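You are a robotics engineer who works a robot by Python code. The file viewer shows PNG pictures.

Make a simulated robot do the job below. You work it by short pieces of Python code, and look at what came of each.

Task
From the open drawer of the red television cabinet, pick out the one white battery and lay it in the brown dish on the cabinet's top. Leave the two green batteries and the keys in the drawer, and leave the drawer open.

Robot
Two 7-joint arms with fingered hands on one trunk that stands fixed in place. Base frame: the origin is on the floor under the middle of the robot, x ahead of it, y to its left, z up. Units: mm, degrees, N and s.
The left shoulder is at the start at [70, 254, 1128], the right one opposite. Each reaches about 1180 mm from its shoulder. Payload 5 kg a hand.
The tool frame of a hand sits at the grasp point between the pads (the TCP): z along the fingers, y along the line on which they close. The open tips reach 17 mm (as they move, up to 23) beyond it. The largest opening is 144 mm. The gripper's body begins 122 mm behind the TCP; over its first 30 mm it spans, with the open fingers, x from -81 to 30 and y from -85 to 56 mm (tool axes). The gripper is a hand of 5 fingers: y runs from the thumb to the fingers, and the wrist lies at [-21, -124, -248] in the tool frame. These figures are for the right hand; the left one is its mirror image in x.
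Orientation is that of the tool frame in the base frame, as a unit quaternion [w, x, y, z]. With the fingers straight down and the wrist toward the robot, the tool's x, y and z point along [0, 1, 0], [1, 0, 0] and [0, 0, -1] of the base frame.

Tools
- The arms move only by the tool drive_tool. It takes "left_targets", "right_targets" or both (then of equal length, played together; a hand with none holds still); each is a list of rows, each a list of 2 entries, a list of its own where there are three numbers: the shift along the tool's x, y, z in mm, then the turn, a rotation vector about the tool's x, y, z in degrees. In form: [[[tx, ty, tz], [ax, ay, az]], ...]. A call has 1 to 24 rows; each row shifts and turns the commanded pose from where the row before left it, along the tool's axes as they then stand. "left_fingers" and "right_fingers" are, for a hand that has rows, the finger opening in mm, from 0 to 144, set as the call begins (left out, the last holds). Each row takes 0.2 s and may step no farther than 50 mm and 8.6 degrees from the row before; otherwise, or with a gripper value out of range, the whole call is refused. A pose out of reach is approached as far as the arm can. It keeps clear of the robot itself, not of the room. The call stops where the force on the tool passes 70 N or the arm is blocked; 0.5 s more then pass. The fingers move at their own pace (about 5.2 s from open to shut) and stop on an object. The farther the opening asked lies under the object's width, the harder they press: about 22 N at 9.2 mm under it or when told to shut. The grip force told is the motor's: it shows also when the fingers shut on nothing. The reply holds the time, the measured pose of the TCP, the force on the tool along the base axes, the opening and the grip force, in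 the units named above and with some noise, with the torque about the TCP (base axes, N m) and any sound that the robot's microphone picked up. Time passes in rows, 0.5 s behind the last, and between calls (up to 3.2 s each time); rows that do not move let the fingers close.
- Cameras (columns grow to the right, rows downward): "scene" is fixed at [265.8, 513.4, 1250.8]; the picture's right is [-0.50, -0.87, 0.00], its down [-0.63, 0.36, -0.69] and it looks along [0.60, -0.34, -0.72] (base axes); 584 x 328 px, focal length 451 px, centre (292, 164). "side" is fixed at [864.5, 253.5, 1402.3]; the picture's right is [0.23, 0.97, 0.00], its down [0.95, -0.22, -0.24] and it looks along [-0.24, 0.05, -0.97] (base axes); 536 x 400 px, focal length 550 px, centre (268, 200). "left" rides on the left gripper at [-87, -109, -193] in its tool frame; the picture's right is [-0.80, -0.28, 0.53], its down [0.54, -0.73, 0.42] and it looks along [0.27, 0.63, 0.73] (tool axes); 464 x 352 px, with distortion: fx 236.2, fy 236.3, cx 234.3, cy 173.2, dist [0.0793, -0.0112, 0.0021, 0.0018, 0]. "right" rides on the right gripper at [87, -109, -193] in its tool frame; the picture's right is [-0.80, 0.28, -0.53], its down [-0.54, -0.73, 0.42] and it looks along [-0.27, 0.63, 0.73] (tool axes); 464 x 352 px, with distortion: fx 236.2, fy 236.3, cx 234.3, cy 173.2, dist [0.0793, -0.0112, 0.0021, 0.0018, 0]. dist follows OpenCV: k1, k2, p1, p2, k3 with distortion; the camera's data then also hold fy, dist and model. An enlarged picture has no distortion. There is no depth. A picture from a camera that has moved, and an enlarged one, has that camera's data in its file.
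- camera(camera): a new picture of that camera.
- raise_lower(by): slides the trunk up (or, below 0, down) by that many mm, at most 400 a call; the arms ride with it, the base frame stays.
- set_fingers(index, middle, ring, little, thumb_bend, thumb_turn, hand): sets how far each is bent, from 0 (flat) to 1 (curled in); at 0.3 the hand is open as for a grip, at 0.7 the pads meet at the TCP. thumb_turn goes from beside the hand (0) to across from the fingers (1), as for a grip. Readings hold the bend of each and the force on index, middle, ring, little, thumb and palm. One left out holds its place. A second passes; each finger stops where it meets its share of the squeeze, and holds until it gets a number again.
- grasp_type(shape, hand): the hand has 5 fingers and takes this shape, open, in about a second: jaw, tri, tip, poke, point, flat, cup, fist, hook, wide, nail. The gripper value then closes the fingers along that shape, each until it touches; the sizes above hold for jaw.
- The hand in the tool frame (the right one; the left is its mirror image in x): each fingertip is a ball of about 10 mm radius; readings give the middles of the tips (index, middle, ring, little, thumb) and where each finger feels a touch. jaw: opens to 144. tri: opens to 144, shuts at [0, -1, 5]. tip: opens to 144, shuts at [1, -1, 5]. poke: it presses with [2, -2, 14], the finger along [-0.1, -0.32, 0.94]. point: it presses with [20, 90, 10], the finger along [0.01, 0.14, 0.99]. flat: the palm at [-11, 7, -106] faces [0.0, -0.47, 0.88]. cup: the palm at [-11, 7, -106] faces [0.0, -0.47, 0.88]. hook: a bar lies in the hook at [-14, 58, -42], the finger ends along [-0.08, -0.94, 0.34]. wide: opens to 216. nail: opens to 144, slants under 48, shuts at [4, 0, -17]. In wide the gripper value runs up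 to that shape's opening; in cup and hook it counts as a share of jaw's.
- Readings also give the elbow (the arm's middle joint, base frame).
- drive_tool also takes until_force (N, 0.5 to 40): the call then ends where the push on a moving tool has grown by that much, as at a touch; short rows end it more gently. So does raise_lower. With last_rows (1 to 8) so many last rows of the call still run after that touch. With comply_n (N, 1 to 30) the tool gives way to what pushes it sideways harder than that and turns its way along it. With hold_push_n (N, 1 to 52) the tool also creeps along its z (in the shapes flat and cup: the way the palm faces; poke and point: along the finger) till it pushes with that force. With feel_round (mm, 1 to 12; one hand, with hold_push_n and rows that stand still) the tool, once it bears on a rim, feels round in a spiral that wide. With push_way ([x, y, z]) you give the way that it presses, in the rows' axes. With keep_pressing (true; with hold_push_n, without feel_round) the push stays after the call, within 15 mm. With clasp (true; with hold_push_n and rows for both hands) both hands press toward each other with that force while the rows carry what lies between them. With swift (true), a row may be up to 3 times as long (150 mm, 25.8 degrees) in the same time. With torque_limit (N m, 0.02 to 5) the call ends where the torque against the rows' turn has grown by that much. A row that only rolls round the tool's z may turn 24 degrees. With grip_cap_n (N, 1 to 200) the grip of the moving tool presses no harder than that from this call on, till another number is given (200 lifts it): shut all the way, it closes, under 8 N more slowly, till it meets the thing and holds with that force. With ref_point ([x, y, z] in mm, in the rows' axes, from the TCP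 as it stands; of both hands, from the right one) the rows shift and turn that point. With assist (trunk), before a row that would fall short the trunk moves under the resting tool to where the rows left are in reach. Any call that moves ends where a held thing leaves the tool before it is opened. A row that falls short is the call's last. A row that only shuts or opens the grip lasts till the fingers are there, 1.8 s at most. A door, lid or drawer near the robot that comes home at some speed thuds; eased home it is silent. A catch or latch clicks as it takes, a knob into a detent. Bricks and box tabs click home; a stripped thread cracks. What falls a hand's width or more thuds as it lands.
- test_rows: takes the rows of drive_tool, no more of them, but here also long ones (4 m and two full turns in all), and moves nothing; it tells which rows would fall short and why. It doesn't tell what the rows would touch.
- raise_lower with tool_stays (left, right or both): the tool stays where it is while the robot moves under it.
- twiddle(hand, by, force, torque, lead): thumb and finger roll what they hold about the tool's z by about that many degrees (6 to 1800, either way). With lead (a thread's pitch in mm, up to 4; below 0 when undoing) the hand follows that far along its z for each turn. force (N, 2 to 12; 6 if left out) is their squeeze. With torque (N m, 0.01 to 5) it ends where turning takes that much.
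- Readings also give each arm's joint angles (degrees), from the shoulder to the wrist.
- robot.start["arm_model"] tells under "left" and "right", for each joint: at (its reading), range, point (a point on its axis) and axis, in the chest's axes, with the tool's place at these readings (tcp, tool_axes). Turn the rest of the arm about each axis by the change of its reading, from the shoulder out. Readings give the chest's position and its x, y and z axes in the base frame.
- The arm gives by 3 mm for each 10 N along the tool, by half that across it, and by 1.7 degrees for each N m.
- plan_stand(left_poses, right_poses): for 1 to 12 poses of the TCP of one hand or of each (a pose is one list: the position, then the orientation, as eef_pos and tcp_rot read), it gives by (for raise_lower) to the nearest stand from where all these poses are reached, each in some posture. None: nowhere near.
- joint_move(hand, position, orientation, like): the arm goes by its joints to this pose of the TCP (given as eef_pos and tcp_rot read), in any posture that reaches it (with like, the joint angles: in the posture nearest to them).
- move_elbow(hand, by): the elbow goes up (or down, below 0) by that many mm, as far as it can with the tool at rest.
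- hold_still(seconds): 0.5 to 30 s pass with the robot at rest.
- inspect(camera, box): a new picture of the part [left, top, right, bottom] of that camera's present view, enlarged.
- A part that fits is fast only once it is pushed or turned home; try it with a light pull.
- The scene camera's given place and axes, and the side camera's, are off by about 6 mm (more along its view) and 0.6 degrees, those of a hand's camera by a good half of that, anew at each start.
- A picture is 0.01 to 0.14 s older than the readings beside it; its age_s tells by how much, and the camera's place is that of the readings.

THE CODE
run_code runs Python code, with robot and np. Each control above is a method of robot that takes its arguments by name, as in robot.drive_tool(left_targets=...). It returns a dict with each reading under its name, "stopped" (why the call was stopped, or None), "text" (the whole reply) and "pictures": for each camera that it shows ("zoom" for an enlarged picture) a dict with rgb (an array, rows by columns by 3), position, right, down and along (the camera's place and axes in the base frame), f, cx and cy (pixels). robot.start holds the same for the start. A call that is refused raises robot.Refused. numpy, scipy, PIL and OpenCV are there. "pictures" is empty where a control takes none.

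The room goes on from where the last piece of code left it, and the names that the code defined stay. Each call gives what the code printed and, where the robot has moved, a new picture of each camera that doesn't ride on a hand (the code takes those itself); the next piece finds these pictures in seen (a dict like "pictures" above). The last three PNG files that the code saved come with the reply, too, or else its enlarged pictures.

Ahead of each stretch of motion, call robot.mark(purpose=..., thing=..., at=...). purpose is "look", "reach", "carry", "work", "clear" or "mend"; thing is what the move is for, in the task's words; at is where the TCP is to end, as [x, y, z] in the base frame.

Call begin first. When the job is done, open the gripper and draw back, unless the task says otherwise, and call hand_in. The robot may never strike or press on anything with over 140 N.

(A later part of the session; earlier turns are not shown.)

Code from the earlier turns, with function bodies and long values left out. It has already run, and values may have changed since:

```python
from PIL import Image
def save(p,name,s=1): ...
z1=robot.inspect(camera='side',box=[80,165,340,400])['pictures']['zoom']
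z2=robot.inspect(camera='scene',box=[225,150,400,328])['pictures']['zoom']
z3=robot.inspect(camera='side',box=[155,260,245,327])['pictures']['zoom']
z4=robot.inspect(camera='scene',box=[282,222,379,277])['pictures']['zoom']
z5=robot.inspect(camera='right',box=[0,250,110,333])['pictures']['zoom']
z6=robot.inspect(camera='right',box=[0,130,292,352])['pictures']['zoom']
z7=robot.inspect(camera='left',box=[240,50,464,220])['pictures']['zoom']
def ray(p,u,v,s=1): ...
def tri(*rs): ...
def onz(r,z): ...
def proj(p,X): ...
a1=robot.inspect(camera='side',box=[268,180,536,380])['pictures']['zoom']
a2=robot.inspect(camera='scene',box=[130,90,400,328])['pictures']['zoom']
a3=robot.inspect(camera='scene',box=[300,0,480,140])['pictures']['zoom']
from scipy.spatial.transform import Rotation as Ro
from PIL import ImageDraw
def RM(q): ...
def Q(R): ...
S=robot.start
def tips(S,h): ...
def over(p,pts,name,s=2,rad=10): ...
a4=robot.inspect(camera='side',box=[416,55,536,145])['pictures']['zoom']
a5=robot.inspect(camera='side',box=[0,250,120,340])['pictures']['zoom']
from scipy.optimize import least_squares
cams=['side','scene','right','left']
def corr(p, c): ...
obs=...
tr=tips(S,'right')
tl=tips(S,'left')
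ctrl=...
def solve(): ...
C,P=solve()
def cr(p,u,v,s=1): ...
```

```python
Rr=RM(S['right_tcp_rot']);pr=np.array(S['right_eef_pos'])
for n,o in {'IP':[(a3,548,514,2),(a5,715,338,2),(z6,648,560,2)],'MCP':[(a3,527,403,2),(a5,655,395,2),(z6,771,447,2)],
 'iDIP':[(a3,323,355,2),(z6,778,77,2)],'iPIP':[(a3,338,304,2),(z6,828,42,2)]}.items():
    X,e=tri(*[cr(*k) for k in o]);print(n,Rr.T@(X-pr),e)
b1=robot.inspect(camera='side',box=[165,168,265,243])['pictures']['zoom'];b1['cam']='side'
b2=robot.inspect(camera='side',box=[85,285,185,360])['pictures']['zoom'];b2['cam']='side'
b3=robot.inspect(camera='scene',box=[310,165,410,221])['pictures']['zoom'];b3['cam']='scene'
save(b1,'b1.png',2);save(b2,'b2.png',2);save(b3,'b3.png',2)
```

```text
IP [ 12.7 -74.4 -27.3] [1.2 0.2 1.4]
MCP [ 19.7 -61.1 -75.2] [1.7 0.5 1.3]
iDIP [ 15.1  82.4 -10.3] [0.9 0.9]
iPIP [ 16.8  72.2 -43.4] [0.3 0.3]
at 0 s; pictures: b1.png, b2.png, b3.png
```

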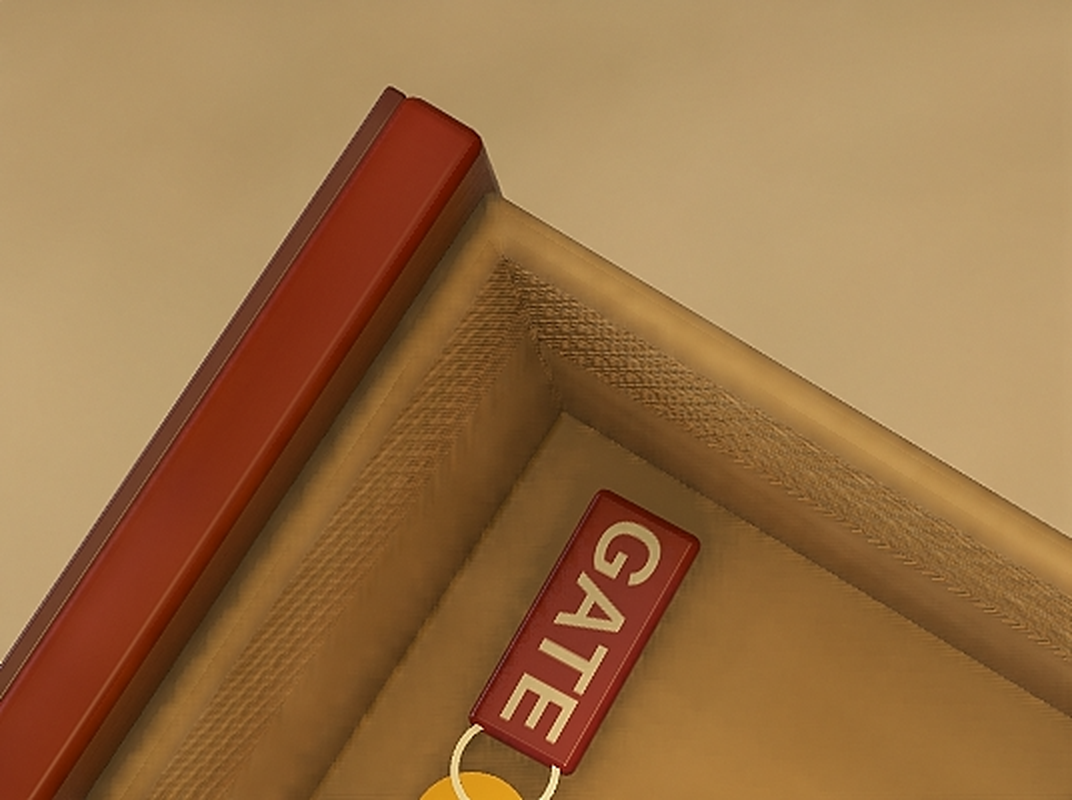

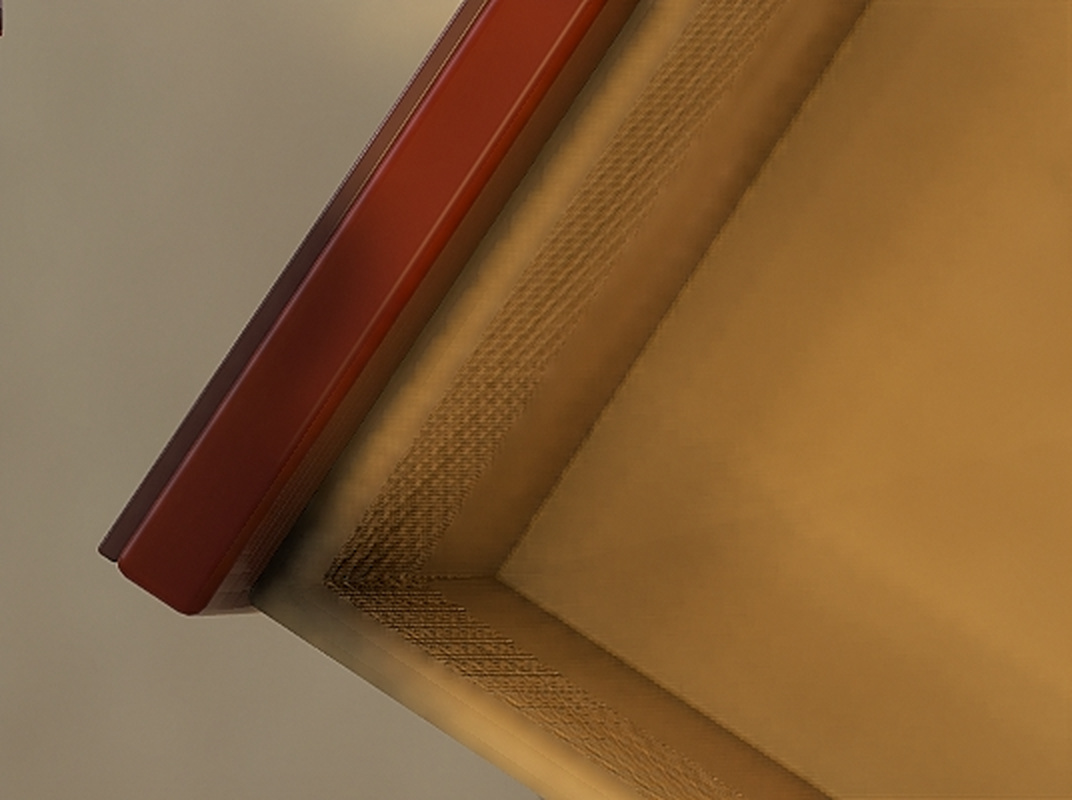

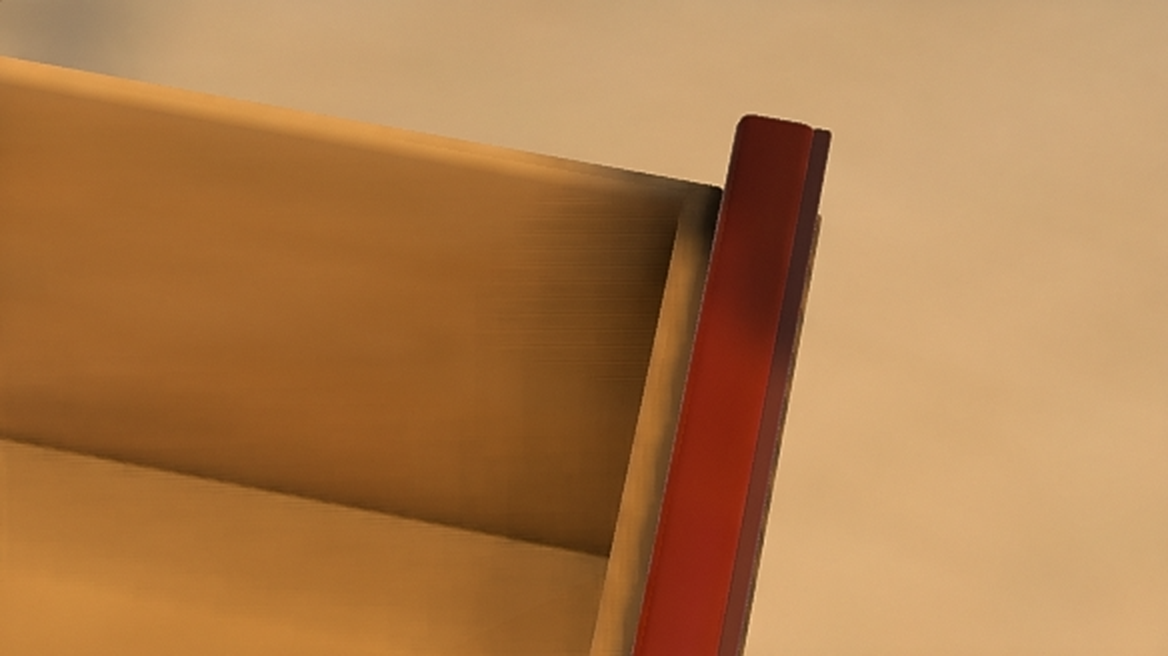

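```python
obs['ff']=[(b2,497,576,2),(z6,452,516,2)]
obs['pf_in']=[(b2,197,614,2),(b3,740,114,2),(z6,532,508,2)]
obs['pf_out']=[(b2,117,567,2),(b3,813,125,2),(z6,553,505,2)]
obs['wf']=[(b2,250,602,2),(b3,722,187,2)]
obs.pop('pn_out');obs['pn_in']=[(b1,482,137,2),(z2,360,264,1)]
C,P=solve()
B=(P['neg']+P['pos'])/2;zf=B[2]-7
fn=onz(cr(b1,565,412,2),zf);ff=onz(cr(b2,497,576,2),zf)
U=(ff-fn)/np.linalg.norm(ff-fn);Z=np.array([0,0,1.]);W=np.cross(Z,U)
print('U',U.round(3).tolist(),np.degrees(np.arctan2(U[1],U[0])))
def D(X): return np.array([(X-B)@U,(X-B)@W,X[2]-zf])
print('B',B,'fn',D(fn),'ff',D(ff))
for n in P: print(n,D(P[n]))
dish=tri(cr(a1,451,372,2),cr(z7,283,436,2),cr(a2,370,400,2))[0]
print('dish',dish,D(dish))
for uv in[(372,0),(200,285),(0,645)]: print('edge',D(onz(cr(a1,*uv,2),550)))
for uv in[(262,350),(661,385)]: print('rim',np.linalg.norm(onz(cr(a1,*uv,2),572)[:2]-dish[:2]))
for uv in[(303,370),(599,375)]: print('flat',np.linalg.norm(onz(cr(a1,*uv,2),553)[:2]-dish[:2]))
for zz in (580,600,620,640):
    print(zz,'TV',D(onz(cr(a1,930,0,2),zz)),D(onz(cr(a1,520,770,2),zz)),D(onz(cr(z7,220,0,2),zz)),D(onz(cr(z7,0,560,2),zz)))
def Rtool(ydir,tilt=0,roll=0):
    y=np.array(ydir,float);y/=np.linalg.norm(y);z=-Z;x=np.cross(y,z)
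    return np.array([x,y,z]).T@Ro.from_euler('XY',[tilt,roll],degrees=True).as_matrix()
print(Rtool(W,10)@np.array([-21,-124,-248])@W)
for h in('right','left'):
  for nm,R1,R2 in[('W10/0',Rtool(W,10),Rtool(W,0)),('W10/-15',Rtool(W,10),Rtool(W,-15)),('U',Rtool(U),Rtool(U))]:
    r=robot.plan_stand(**{h+'_poses':[list(B+[0,0,8])+Q(R1),list(dish+[0,0,16])+Q(R2)]})
    print(h,nm,r['text'])
```

```text
side [5.3, -1.42, 4.75, -0.15, -0.1, 0.11]
scene [-0.88, -3.64, -9.09, 0.77, -0.76, 0.14]
right [0.81, 0.33, -0.22, -0.05, -0.19, 0.0]
left [-1.36, -0.79, -1.06, 0.15, -0.15, -0.17]
neg [740.4 163.8 349.3] [1.7 1.6 4.6]
pos [774.3 130.4 349.3] [1.8 1.7 4.6]
keytip [704.1 154.9 345.4] [1.7 1.6 4.8]
g1 [894.4 161.  349.3] [2.3 1.6 4.6]
g2 [760.2 265.8 349.4] [1.9 1.5 4.6]
ff [811.    7.1 341. ] [2.  2.8 8.6]
corner [1026.4  100.2  545.3] [5.5 2.4 6.1]
post [908.5 245.8 346.5] [2.9 1.6 5.5]
pn_in [585.7 218.6 478.6] [1.5 1.3 4.1]
pf_in [812.4  -4.8 479.2] [1.7 1.9 3.4]
pf_out [803.6 -15.6 479.1] [1.7 2.  3.3]
wf [812.   -2.4 459.6] [1.7 1.9 3.5]
42.803303172648285 11.117925158661176 47.57686734041332
U [0.711, -0.703, 0.0] -44.6728306247516
B [757.3 147.1 349.3] fn [-161.   -61.5    0. ] ff [136.2 -61.5   0. ]
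neg [-23.8   0.    7. ]
pos [23.8 -0.   7. ]
keytip [-43.4 -31.9   3.1]
g1 [ 87.7 106.2   7. ]
g2 [-81.4  86.4   7. ]
ff [136.6 -61.9  -1.3]
corner [224.3 155.8 203. ]
post [ 38.1 176.5   4.2]
pn_in [-172.3  -69.8  136.3]
pf_in [145.9 -69.3 136.9]
pf_out [147.3 -83.2 136.8]
wf [144.  -67.9 117.2]
dish [811.1 446.5 550.7] [-172.2  250.7  208.4]
edge [-287.   153.1  207.7]
edge [-151.6  152.4  207.7]
edge [  4.5 157.  207.7]
rim 74.05034430127601
rim 75.34935665059699
flat 56.095214727105045
flat 57.210377423492474
580 TV [-389.6  336.9  237.7] [-55.8 337.  237.7] [134.6 376.2 237.7] [-278.6  374.7  237.7]
600 TV [-380.1  332.5  257.7] [-54.6 332.6 257.7] [109.4 359.6 257.7] [-284.3  358.2  257.7]
620 TV [-370.7  328.   277.7] [-53.3 328.1 277.7] [ 84.2 343.1 277.7] [-290.   341.8  277.7]
640 TV [-361.2  323.5  297.7] [-52.  323.6 297.7] [ 59.  326.6 297.7] [-295.8  325.3  297.7]
-79.0514133121151
right W10/0 by: None
right W10/-15 by: -200.0
right U by: None
left W10/0 by: -200.0
left W10/-15 by: -200.0
left U by: -200.0
at 0 s; pictures: scene, side
```

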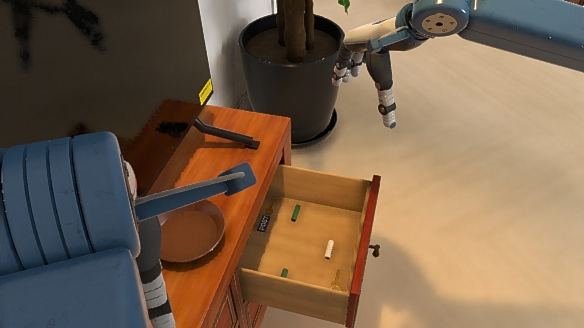

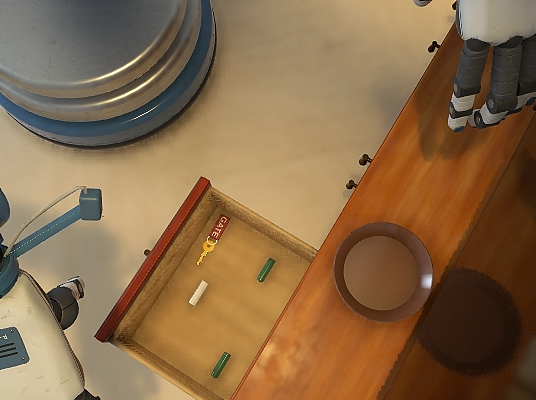

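```python
obs.pop('ff')
C,P=solve()
B=(P['neg']+P['pos'])/2;zf=B[2]-7
print(B,D(onz(cr(b1,565,412,2),zf)),D(onz(cr(b2,497,576,2),zf)),D(P['pn_in']),D(P['pf_in']))
from scipy.spatial.transform import Slerp
def pose(r,h='right'): return np.array(r[h+'_eef_pos'],float),RM(r[h+'_tcp_rot'])
def torows(p0,R0,poses):
    rows=[]
    for p,R in poses:
        rows.append([(R0.T@(p-p0)).tolist(),np.degrees(Ro.from_matrix(R0.T@R).as_rotvec()).tolist()])
        p0,R0=p,R
    return rows
def ease(n): 
    t=np.arange(1,n+1)/n; return t*t*(3-2*t)
def line(p0,R0,p1,R1,n):
    sl=Slerp([0,1],Ro.from_matrix([R0,R1]))
    return [(p0+(p1-p0)*s,sl(s).as_matrix()) for s in ease(n)]
def show(r):
    print('stopped',r['stopped'])
    print('\n'.join(l for l in r['text'].split('\n') if not l.startswith('left') or 'eef' in l or 'contact' in l))
Rg=Rtool(W,7)
p0,R0=pose(S)
p1=B+W*22-U*3;p1[2]=670
rows=torows(p0,R0,line(p0,R0,p1,Rg,12))
print(robot.test_rows(right_targets=rows)['text'])
print(robot.test_rows(right_targets=torows(p0,R0,[(p1,Rg),(B+[0,0,8+170],Rg),(B+W*25+[0,0,290+170],Rg),(dish+[0,0,80+170],Rtool(W,-15)),(dish+[0,0,15+170],Rtool(W,-15))]))['text'])
```

```text
side [4.92, -1.31, 4.74, -0.14, -0.07, 0.1]
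scene [-0.87, -3.65, -9.76, 0.76, -0.77, 0.13]
right [0.87, 0.2, -0.75, -0.06, -0.15, 0.01]
left [-1.41, -0.71, -1.15, 0.13, -0.16, -0.16]
neg [740.4 163.8 348.9] [1.7 1.6 4.7]
pos [774.3 130.4 348.8] [1.8 1.7 4.7]
keytip [704.  154.9 344.9] [1.7 1.6 4.8]
g1 [894.5 161.  348.8] [2.4 1.6 4.7]
g2 [760.2 265.9 348.9] [1.9 1.5 4.7]
corner [1027.2   99.9  544.6] [5.6 2.4 6.2]
post [908.8 245.8 345.8] [2.9 1.6 5.6]
pn_in [585.6 218.6 478.2] [1.5 1.3 4.1]
pf_in [812.4  -4.8 479. ] [1.7 1.9 3.4]
pf_out [803.6 -15.6 478.9] [1.7 2.  3.4]
wf [812.   -2.4 459.3] [1.7 1.9 3.5]
42.34917116991995 10.997742673300761 47.619167214314494
[757.3 147.1 348.9] [-161.1  -61.5    0. ] [136.1 -61.4   0. ] [-172.4  -69.9  136.4] [145.9 -69.3 137.1]
every row is in reach
right fingertips at the last pose, as now bent (base frame): [[820.0, 226.0, 656.0], [838.0, 209.0, 655.0], [856.0, 194.0, 661.0], [871.0, 178.0, 687.0], [712.0, 104.0, 678.0]]
every row is in reach
right fingertips at the last pose, as now bent (base frame): [[860.0, 507.0, 753.0], [879.0, 490.0, 752.0], [895.0, 474.0, 758.0], [904.0, 451.0, 783.0], [755.0, 388.0, 712.0]]
at 0 s; pictures: scene, side
```

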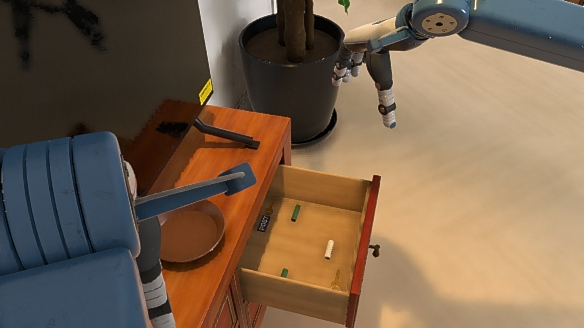

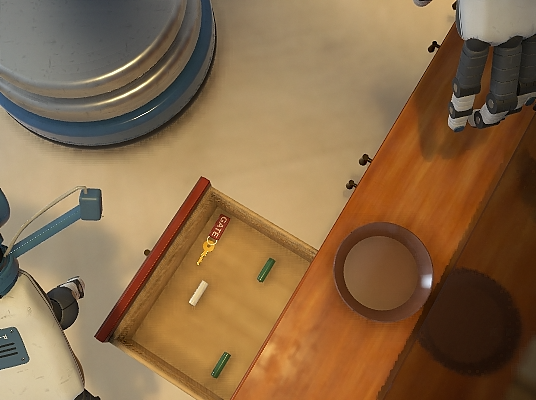

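```python
robot.mark(purpose='reach',thing='white battery',at=(B+[0,0,9]).tolist())
r=robot.drive_tool(right_targets=rows,right_fingers=36);show(r)
if r['stopped'] is None:
    r=robot.raise_lower(by=-170);show(r)
h1=robot.camera(camera='right')['pictures']['right'];save(h1,'h1.png',2)
c1=robot.inspect(camera='scene',box=[220,80,480,300])['pictures']['zoom'];c1['cam']='scene';save(c1,'c1.png',2)
```

```text
stopped None
t: 3.6
left_eef_pos: [599.6, 533.6, 809.4]
left_contact_force: [0.2, -0.9, -1.3]
right_eef_pos: [769.3, 162.1, 671.0]
right_tcp_rot: [-0.022, 0.378, 0.924, -0.057]
right_contact_force: [-0.6, 0.1, 0.0]
right_wrist_torque: [0.01, 0.0, 0.01]
right_opening: 36.2
right_gripper_force: 0.1
right_shape: jaw
right_bend: [0.6, 0.6, 0.6, 0.6, 0.6, 1.0]
right_finger forces: [0.1, 0.0, 0.1, 0.1, 0.1, 0.1]
right_fingertips: [[7.7, 27.8, 5.0], [-14.9, 28.0, 5.1], [-39.7, 28.1, -0.3], [-60.6, 31.1, -16.5], [0.1, -29.0, 3.9]]
right_joint angles: [56.2, 6.3, -63.5, 76.7, 44.4, -71.0, 13.7]
right_elbow: [467.5, -274.9, 878.4]
right joints allow a turn about the tool's z of: [100.0, -70.0]
trunk travel left (down, up): [-225.0, 715.0]
chest position: [5.2, 2.8, 1127.2]
chest axes: [[1.0, 0.0, -0.005], [0.0, 1.0, -0.0026], [0.005, 0.0026, 1.0]]
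stopped None
t: 6.2
left_eef_pos: [601.0, 532.9, 640.0]
left_contact_force: [1.0, 0.1, 0.3]
right_eef_pos: [769.6, 160.4, 501.5]
right_tcp_rot: [-0.022, 0.378, 0.924, -0.057]
right_contact_force: [0.6, -0.8, -0.5]
right_wrist_torque: [0.0, -0.01, -0.01]
right_opening: 36.2
right_gripper_force: 0.1
right_shape: jaw
right_bend: [0.6, 0.6, 0.6, 0.6, 0.6, 1.0]
right_finger forces: [0.1, 0.0, 0.1, 0.0, 0.0, 0.1]
right_fingertips: [[7.7, 27.8, 5.0], [-14.9, 28.0, 5.1], [-39.7, 28.1, -0.3], [-60.6, 31.1, -16.5], [0.1, -29.0, 3.9]]
right_joint angles: [56.3, 6.2, -63.5, 76.5, 44.5, -70.9, 13.8]
right_elbow: [470.4, -273.9, 711.5]
trunk travel left (down, up): [-55.0, 885.0]
chest position: [4.1, 1.4, 956.8]
chest axes: [[1.0, 0.0, -0.0048], [0.0, 1.0, -0.0026], [0.0048, 0.0026, 1.0]]
at 6 s; pictures: scene, side, h1.png, c1.png
```

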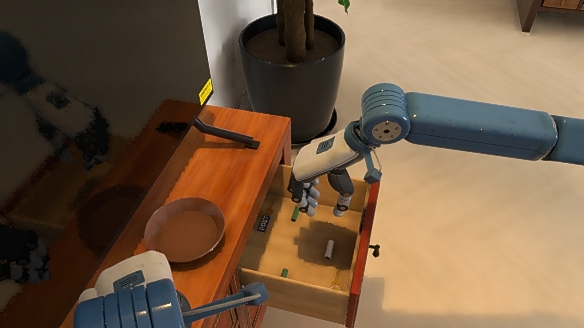

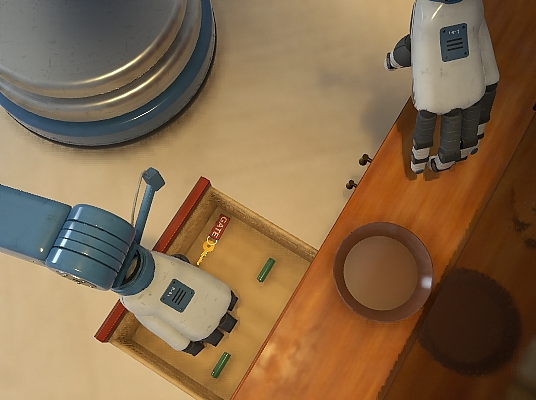

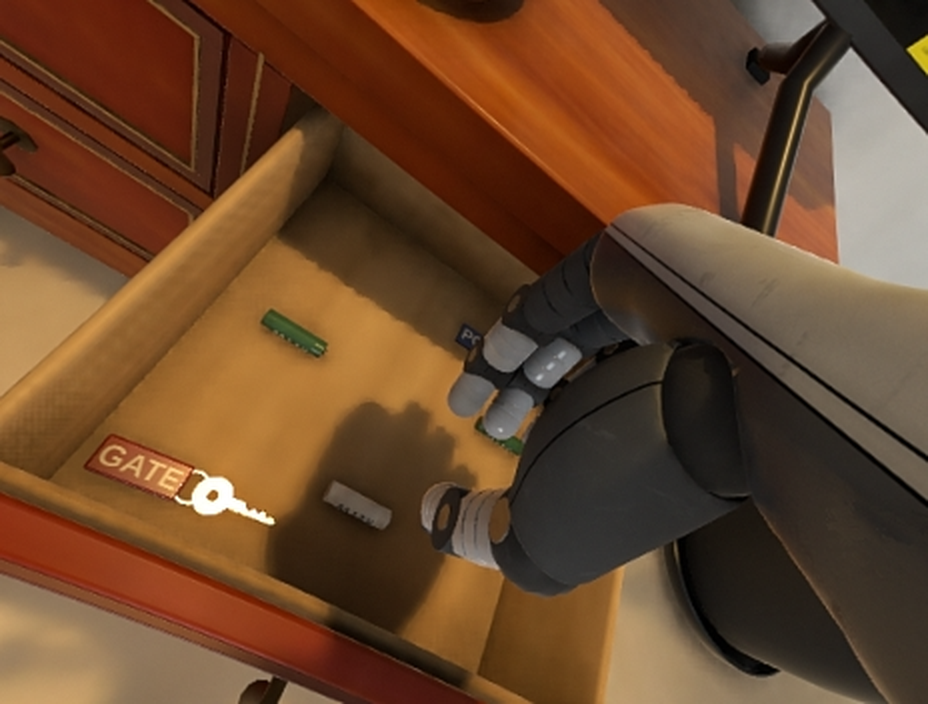

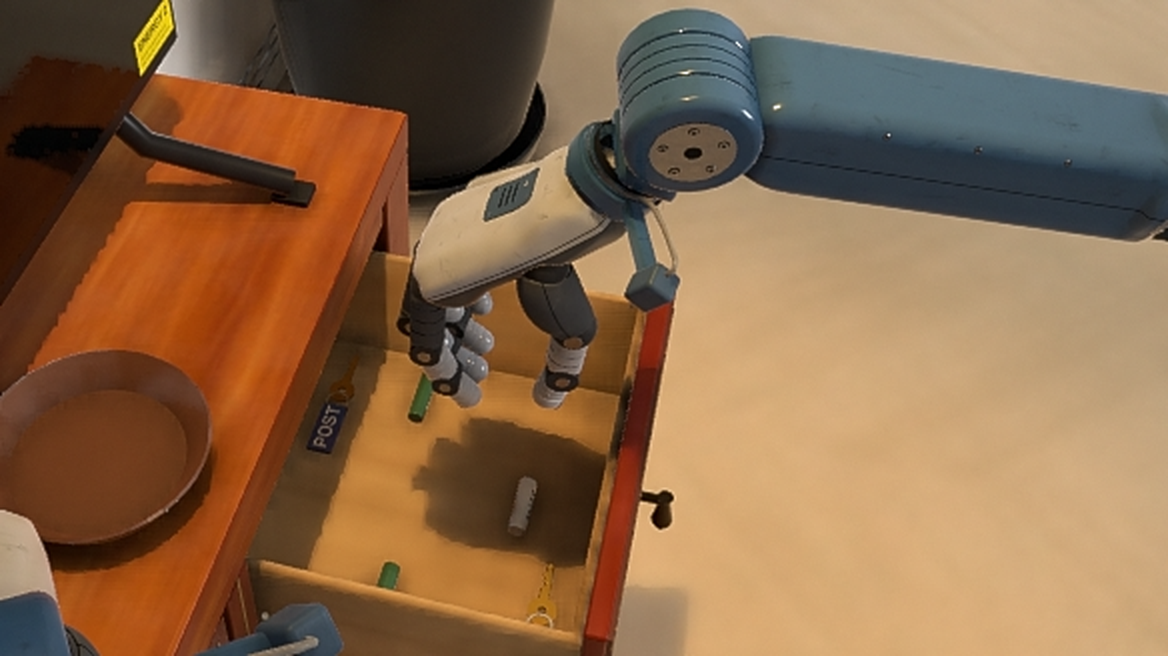

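```python
r1=r
def insp(cam,box):
    p=robot.inspect(camera=cam,box=box)['pictures']['zoom'];p['cam']=cam;return p
c2=insp('right',[115,160,295,296])
c3=insp('scene',[270,155,390,223])
c4=insp('right',[20,135,220,287])
over(corr(c2,C['right']),list(tips(r1,'right')),'o1.png');over(corr(c3,C['scene']),tips(r1,'right'),'o2.png')
over(corr(c4,C['right']),[P['neg'],P['pos'],P['keytip'],P['g2']],'o3.png',rad=1.5)
```

```text
o1.png [594.2 209.3  49.1]
o1.png [680.9 264.1  47.9]
o1.png [787.7 314.6  47.4]
o1.png [916.7 329.8  48.2]
o1.png [537.1 485.8  56.8]
o2.png [405.4 537.1  44.4]
o2.png [427.5 462.2  43.7]
o2.png [449.3 366.7  43.2]
o2.png [450.6 252.3  43. ]
o2.png [660.1 538.6  45. ]
o3.png [640.8 513.4   4.9]
o3.png [773.4 583.7   4.8]
o3.png [520.3 586.6   5.2]
o3.png [621.8 189.    4.5]
at 6 s; pictures: o1.png, o2.png, o3.png
```

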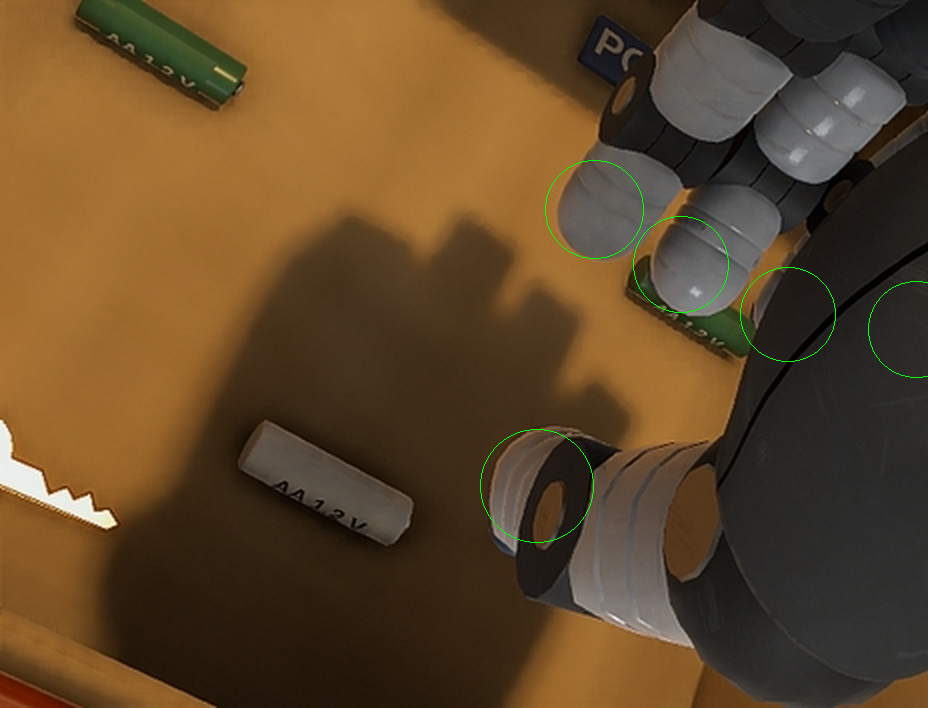

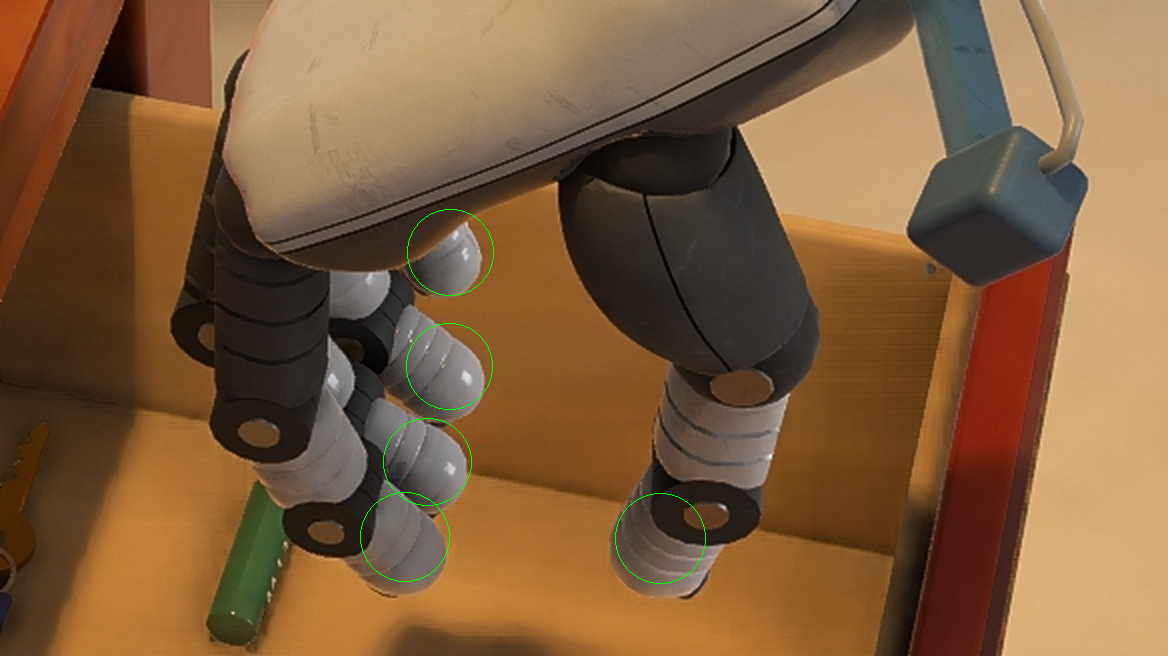

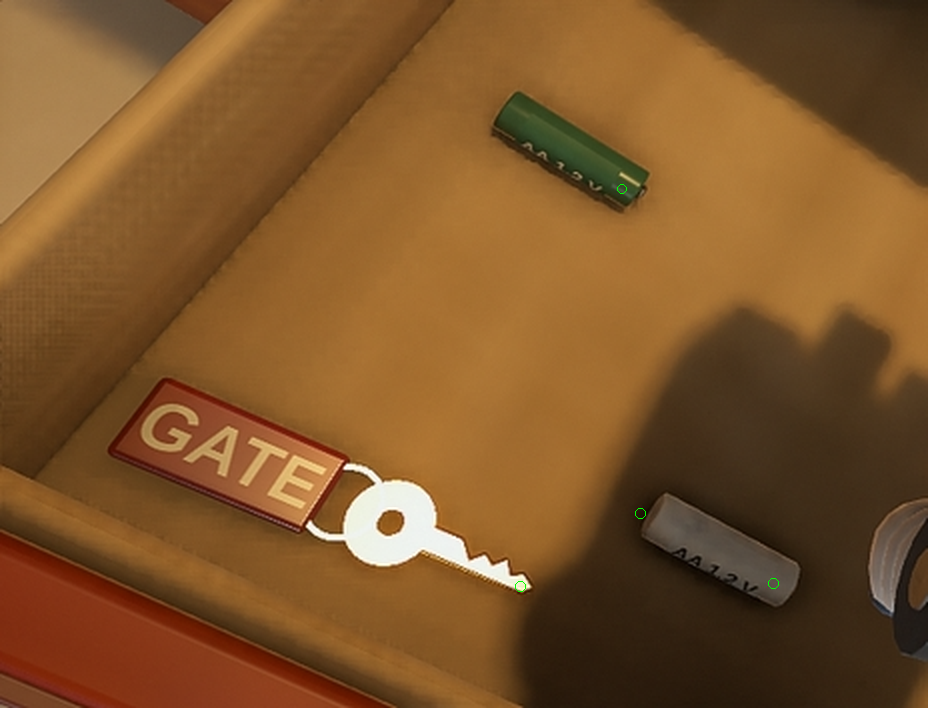

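```python
obs['pf_in']=obs['pf_in'][:2];obs['pf_out']=obs['pf_out'][:2]
obs['neg'].append((c2,252,445,2));obs['pos'].append((c2,399,522,2));obs['keytip'].append((c2,118,525,2))
obs['fn']=[(b1,565,412,2)]; obs.pop('fn')
obs['tagA']=[(b1,600,487,2),(c4,107,453,2)];obs['tagB']=[(b1,702,541,2),(c4,163,377,2)]
t1=tips(r1,'right')
ctrl+= [(t1[0],c2,606,210,2),(t1[1],c2,699,267,2),(t1[4],c2,546,485,2),(t1[0],c3,403,551,2),(t1[1],c3,424,470,2),(t1[2],c3,442,378,2),(t1[4],c3,657,551,2)]
C,P=solve()
B=(P['neg']+P['pos'])/2;zf=B[2]-7
print(B,D(onz(cr(b1,565,412,2),zf)),D(onz(cr(b2,497,576,2),zf)),D(P['pn_in']),D(P['pf_in']),D(P['wf']))
pr,Rr=pose(r1)
J={}
for n,o in {'IP':[(c3,705,515,2),(c2,548,514,2)],'MCP':[(c3,741,387,2),(c2,693,522,2)],'iDIP':[(c3,325,532,2),(c2,623,95,2)]}.items():
    X,e=tri(*[cr(*k) for k in o]);J[n]=Rr.T@(X-pr);print(n,J[n],e)
def onx(rr,x=0):
    o,d=rr;o=Rr.T@(o-pr);d=Rr.T@d;return o+d*(x-o[0])/d[0]
for uv in[(820,335),(780,220),(737,130),(760,510),(690,598)]: print(uv,onx(cr(c3,*uv,2)))
```

```text
side [5.64, -1.1, 4.15, -0.14, -0.15, 0.05]
scene [-0.02, -3.28, -3.12, 0.89, -0.77, 0.22]
right [-2.26, 0.51, 1.44, 0.04, -0.06, -0.1]
left [-1.04, -1.67, -0.26, 0.26, -0.12, -0.25]
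neg [741.2 163.6 353.8] [1.  0.7 2.2]
pos [774.8 130.5 353.8] [1.  0.7 2.2]
keytip [705.2 154.8 349.8] [0.9 0.7 2.5]
g1 [894.  160.9 353.7] [1.5 0.9 2.3]
g2 [760.8 265.  353.8] [1.3 1.  2.3]
corner [1019.5  102.3  552.3] [4.6 1.8 5. ]
post [907.2 245.1 352. ] [2.1 1.1 3.6]
pn_in [587.1 218.1 482.3] [0.9 0.9 2.5]
pf_in [813.7  -5.1 481. ] [1.1 1.1 2.2]
pf_out [804.1 -16.  480.8] [1.1 1.2 2.2]
wf [812.7  -2.4 461.6] [1.1 1.1 2.3]
tagA [617.9 219.4 352.5] [1.3 0.9 5.2]
tagB [631.4 235.5 350.6] [1.2 0.9 4.5]
12.488436008058832 1.9828772923912807 47.177386102666496
[758.  147.1 353.8] [-160.1  -61.4   -0. ] [135.9 -61.   -0. ] [-171.5  -69.7  135.6] [146.6 -69.  134.2] [144.  -67.8 114.8]
IP [ 11.5 -43.1 -23.1] [0.3 0.3]
MCP [ 15.  -53.6 -69.3] [0.3 0.3]
iDIP [ 20.3  40.6 -12.8] [0.1 0.1]
(820, 335) [  0.  -67.3 -71.5]
(780, 220) [   0.   -60.4 -104.6]
(737, 130) [   0.   -52.9 -129.1]
(760, 510) [  0.  -52.2 -13.4]
(690, 598) [  0.  -34.9  19.7]
at 6 s; pictures: none, as the robot has not moved
```

```python
Rg=Rtool(W,4.5)
pg=B+W*4.5-U*2.5;pg[2]=375
pr,Rr=pose(r1)
rows=torows(pr,Rr,line(pr,Rr,pg,Rg,10))
robot.mark(purpose='reach',thing='white battery',at=[pg[0],pg[1],365])
r=robot.drive_tool(right_targets=rows);show(r);r2=r
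print(D(pose(r)[0]),[D(t) for t in tips(r,'right')])
d1=insp('right',[175,165,295,256]);d2=insp('scene',[285,205,385,275])
over(corr(d1,C['right']),[P['neg'],P['pos']],'o1.png',rad=1);save(d2,'o2.png',2)
```

```text
stopped None
t: 8.7
left_eef_pos: [599.2, 532.9, 638.0]
left_contact_force: [-0.2, 0.2, -0.3]
right_eef_pos: [761.5, 153.2, 373.1]
right_tcp_rot: [-0.015, 0.382, 0.924, -0.036]
right_contact_force: [0.7, -0.3, -0.6]
right_wrist_torque: [0.0, 0.02, 0.0]
right_opening: 36.2
right_gripper_force: 0.0
right_shape: jaw
right_bend: [0.6, 0.6, 0.6, 0.6, 0.6, 1.0]
right_finger forces: [0.1, 0.1, 0.0, 0.0, 0.0, 0.0]
right_fingertips: [[7.7, 27.8, 5.0], [-14.9, 28.0, 5.1], [-39.7, 28.1, -0.3], [-60.6, 31.1, -16.5], [0.1, -29.0, 3.9]]
right_joint angles: [48.5, 6.8, -66.2, 70.9, 39.4, -58.0, 11.8]
right_elbow: [430.4, -277.3, 657.6]
right joints allow a turn about the tool's z of: [90.0, -70.0]
trunk travel left (down, up): [-55.0, 885.0]
chest position: [4.2, 1.4, 957.1]
chest axes: [[1.0, 0.0, -0.0049], [0.0, 1.0, -0.0026], [0.0049, 0.0026, 1.0]]
[-1.8  6.8 26.3] [array([-9.4, 34.2, 19.2]), array([13.2, 34.3, 19. ]), array([38. , 34.7, 24.4]), array([58.9, 38.8, 40.3]), array([ -2. , -22.4,  24.7])]
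o1.png [228.  449.7   7.7]
o1.png [514.8 616.5   7.3]
at 9 s; pictures: scene, side, o1.png, o2.png
```

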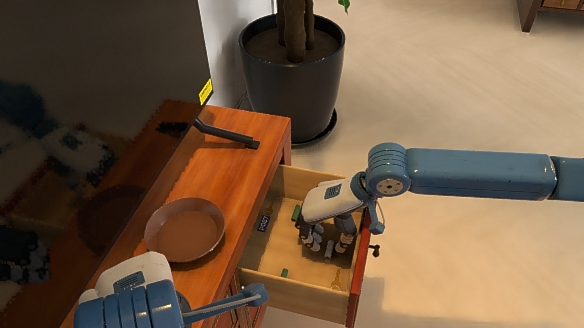

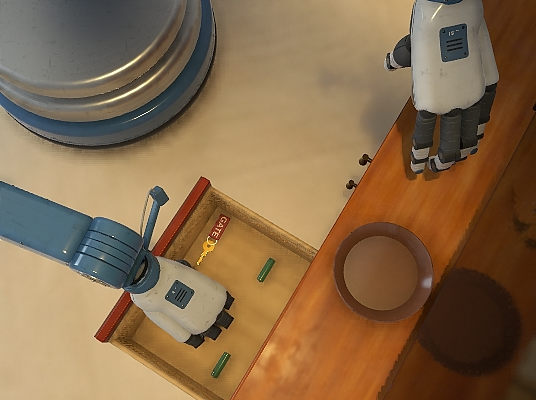

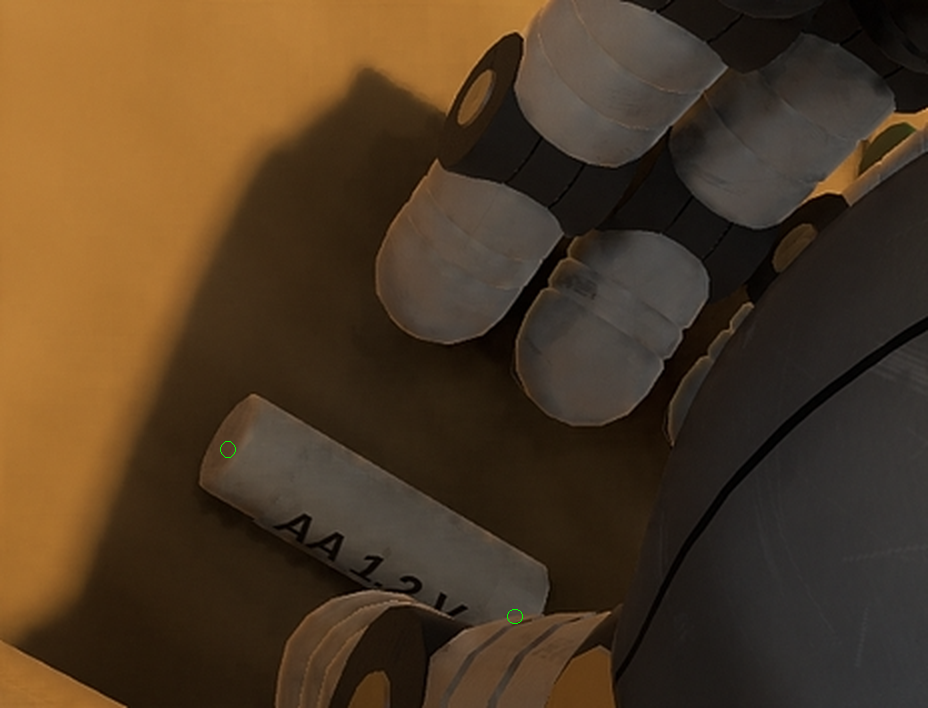

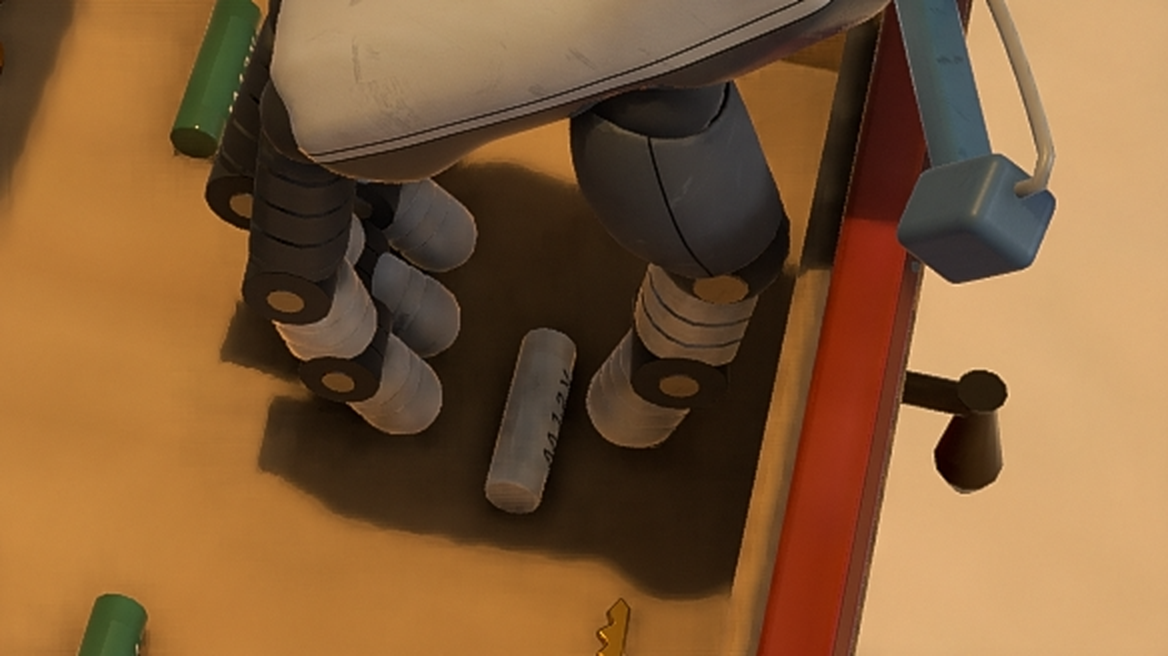

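```python
pr,Rr=pose(r2)
steps=[-W*1.3-Z*3,-W*1.2-Z*3,-Z*1.5,-Z*1,-Z*1,-Z*1,-Z*1,-Z*1,-Z*1]
rows=[[(Rr.T@s).tolist(),[0,0,0]] for s in steps]
r=robot.drive_tool(right_targets=rows,until_force=2.5);show(r);r3=r
print(D(pose(r)[0]),[D(t) for t in tips(r,'right')])
d1=insp('right',[175,165,295,256]);d2=insp('scene',[285,205,385,275])
over(corr(d1,C['right']),[P['neg'],P['pos']],'o1.png',rad=1);save(d2,'o2.png',2)
```

```text
stopped stopped in row 5 (right hand): the force on the tool changed by as much as was asked; the commanded pose now lies on the row's line, as far along as the tool got
t: 10.2
left_eef_pos: [599.2, 532.9, 637.9]
left_contact_force: [-0.2, 0.4, 0.3]
right_eef_pos: [757.6, 150.8, 366.5]
right_tcp_rot: [-0.014, 0.382, 0.924, -0.035]
right_contact_force: [-0.5, -0.2, 2.9]
right_wrist_torque: [0.09, -0.01, 0.01]
right_opening: 36.0
right_gripper_force: 0.1
right_shape: jaw
right_bend: [0.6, 0.6, 0.6, 0.6, 0.6, 1.0]
right_finger forces: [2.2, 0.0, 0.0, 0.0, 0.0, 0.0]
right_fingertips: [[8.2, 28.3, 6.4], [-14.9, 28.0, 5.1], [-39.7, 28.1, -0.3], [-60.6, 31.1, -16.5], [0.1, -29.0, 3.9]]
right_touch: [[13.4, 28.9, 17.3], -, -, -, -]
right_joint angles: [48.0, 7.0, -66.3, 70.8, 39.1, -57.3, 11.7]
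right_elbow: [424.6, -277.8, 658.4]
right joints allow a turn about the tool's z of: [90.0, -70.0]
trunk travel left (down, up): [-55.0, 885.0]
chest position: [4.0, 1.4, 957.2]
chest axes: [[1.0, 0.0, -0.0047], [0.0, 1.0, -0.0026], [0.0047, 0.0026, 1.0]]
stopped in row 5 (right hand): the force on the tool changed by as much as was asked; the commanded pose now lies on the row's line, as far along as the tool got
[-2.9  2.4 19.7] [array([-11. ,  30.1,  11.2]), array([12.1, 29.8, 12.5]), array([36.9, 30.2, 17.9]), array([57.8, 34.4, 33.9]), array([ -3.1, -26.8,  18. ])]
o1.png [272.2 417.6   7.8]
o1.png [561.8 588.6   7.4]
at 10 s; pictures: scene, side, o1.png, o2.png
```

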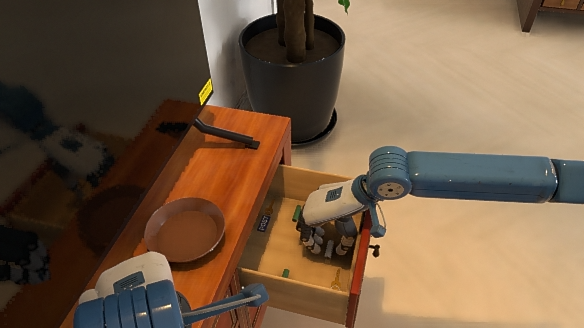

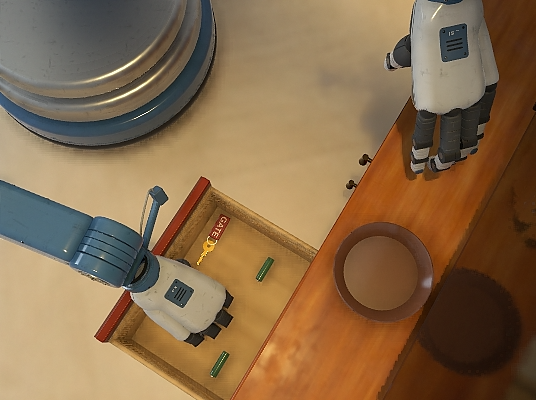

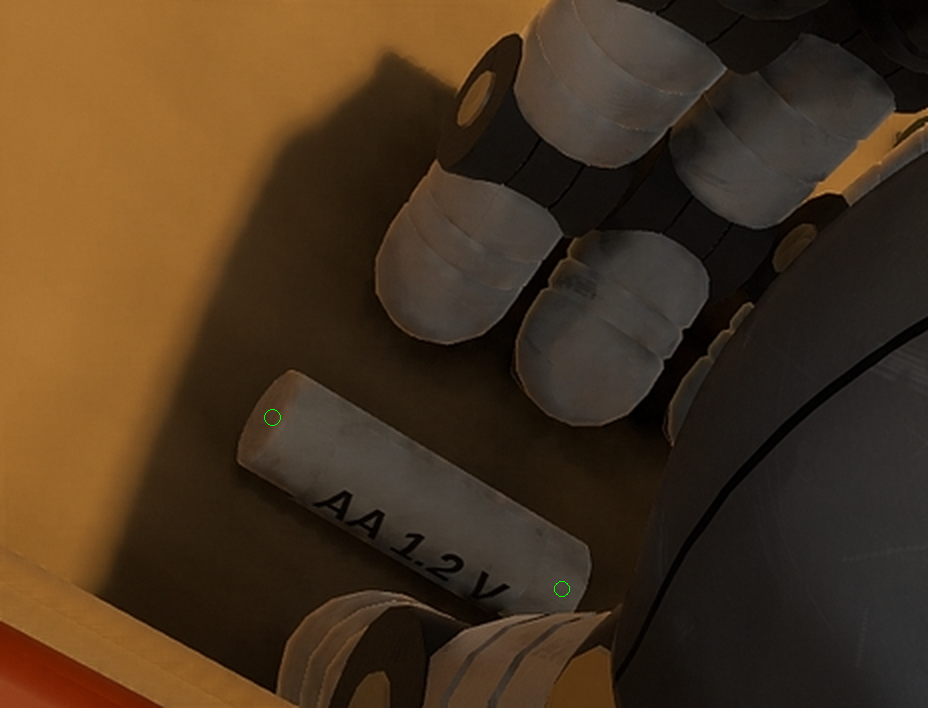

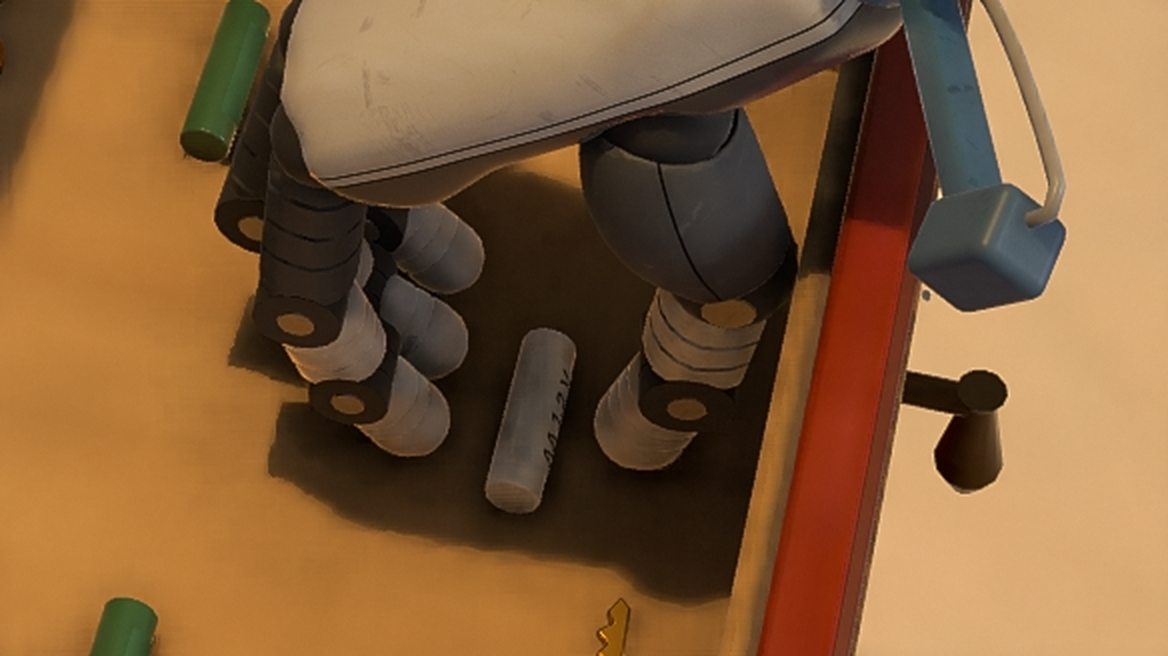

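```python
r=robot.drive_tool(right_targets=[[[0,0,0],[0,0,0]]]*4,right_fingers=0,grip_cap_n=8);show(r);r4=r
print(D(pose(r)[0]),[D(t) for t in tips(r,'right')])
d1=insp('right',[175,165,295,256]);d2=insp('scene',[285,205,385,275])
over(corr(d1,C['right']),[P['neg'],P['pos']],'o1.png',rad=1);save(d2,'o2.png',2)
```

```text
stopped None
t: 12.4
left_eef_pos: [599.2, 532.9, 638.0]
left_contact_force: [-0.2, -0.4, 0.2]
right_eef_pos: [758.3, 150.7, 367.1]
right_tcp_rot: [-0.015, 0.382, 0.924, -0.036]
right_contact_force: [-0.2, 0.7, 3.2]
right_mean force: [-0.1, 0.21, 1.99]
right_wrist_torque: [0.03, 0.01, -0.03]
right_opening: 1.8
right_gripper_force: 5.1
right_shape: jaw
right_bend: [0.68, 0.69, 0.71, 0.71, 0.68, 1.0]
right_finger forces: [3.9, 0.8, 0.0, 0.0, 4.9, 0.0]
right_fingertips: [[9.4, 9.3, 7.7], [-15.1, 10.9, 5.0], [-38.5, 3.1, -0.3], [-60.7, 7.3, -16.5], [0.2, -15.9, 5.4]]
right_touch: [[8.0, 2.3, 10.9], [-16.0, 3.6, 10.4], -, -, [1.0, -8.8, 11.1]]
right_joint angles: [48.0, 7.0, -66.3, 70.8, 39.1, -57.5, 11.7]
right_elbow: [429.0, -277.3, 653.6]
right joints allow a turn about the tool's z of: [90.0, -70.0]
trunk travel left (down, up): [-55.0, 885.0]
chest position: [3.9, 1.4, 957.2]
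chest axes: [[1.0, 0.0, -0.0046], [0.0, 1.0, -0.0026], [0.0046, 0.0026, 1.0]]
[-2.3  2.8 20.3] [array([-11.7,  11.5,  11.9]), array([12.8, 13.2, 14.5]), array([36.2,  5.7, 20.4]), array([58.4, 11.1, 36.2]), array([ -2.6, -13.5,  16.2])]
o1.png [262.3 418.1   7.8]
o1.png [551.5 589.3   7.4]
at 12 s; pictures: scene, side, o1.png, o2.png
```

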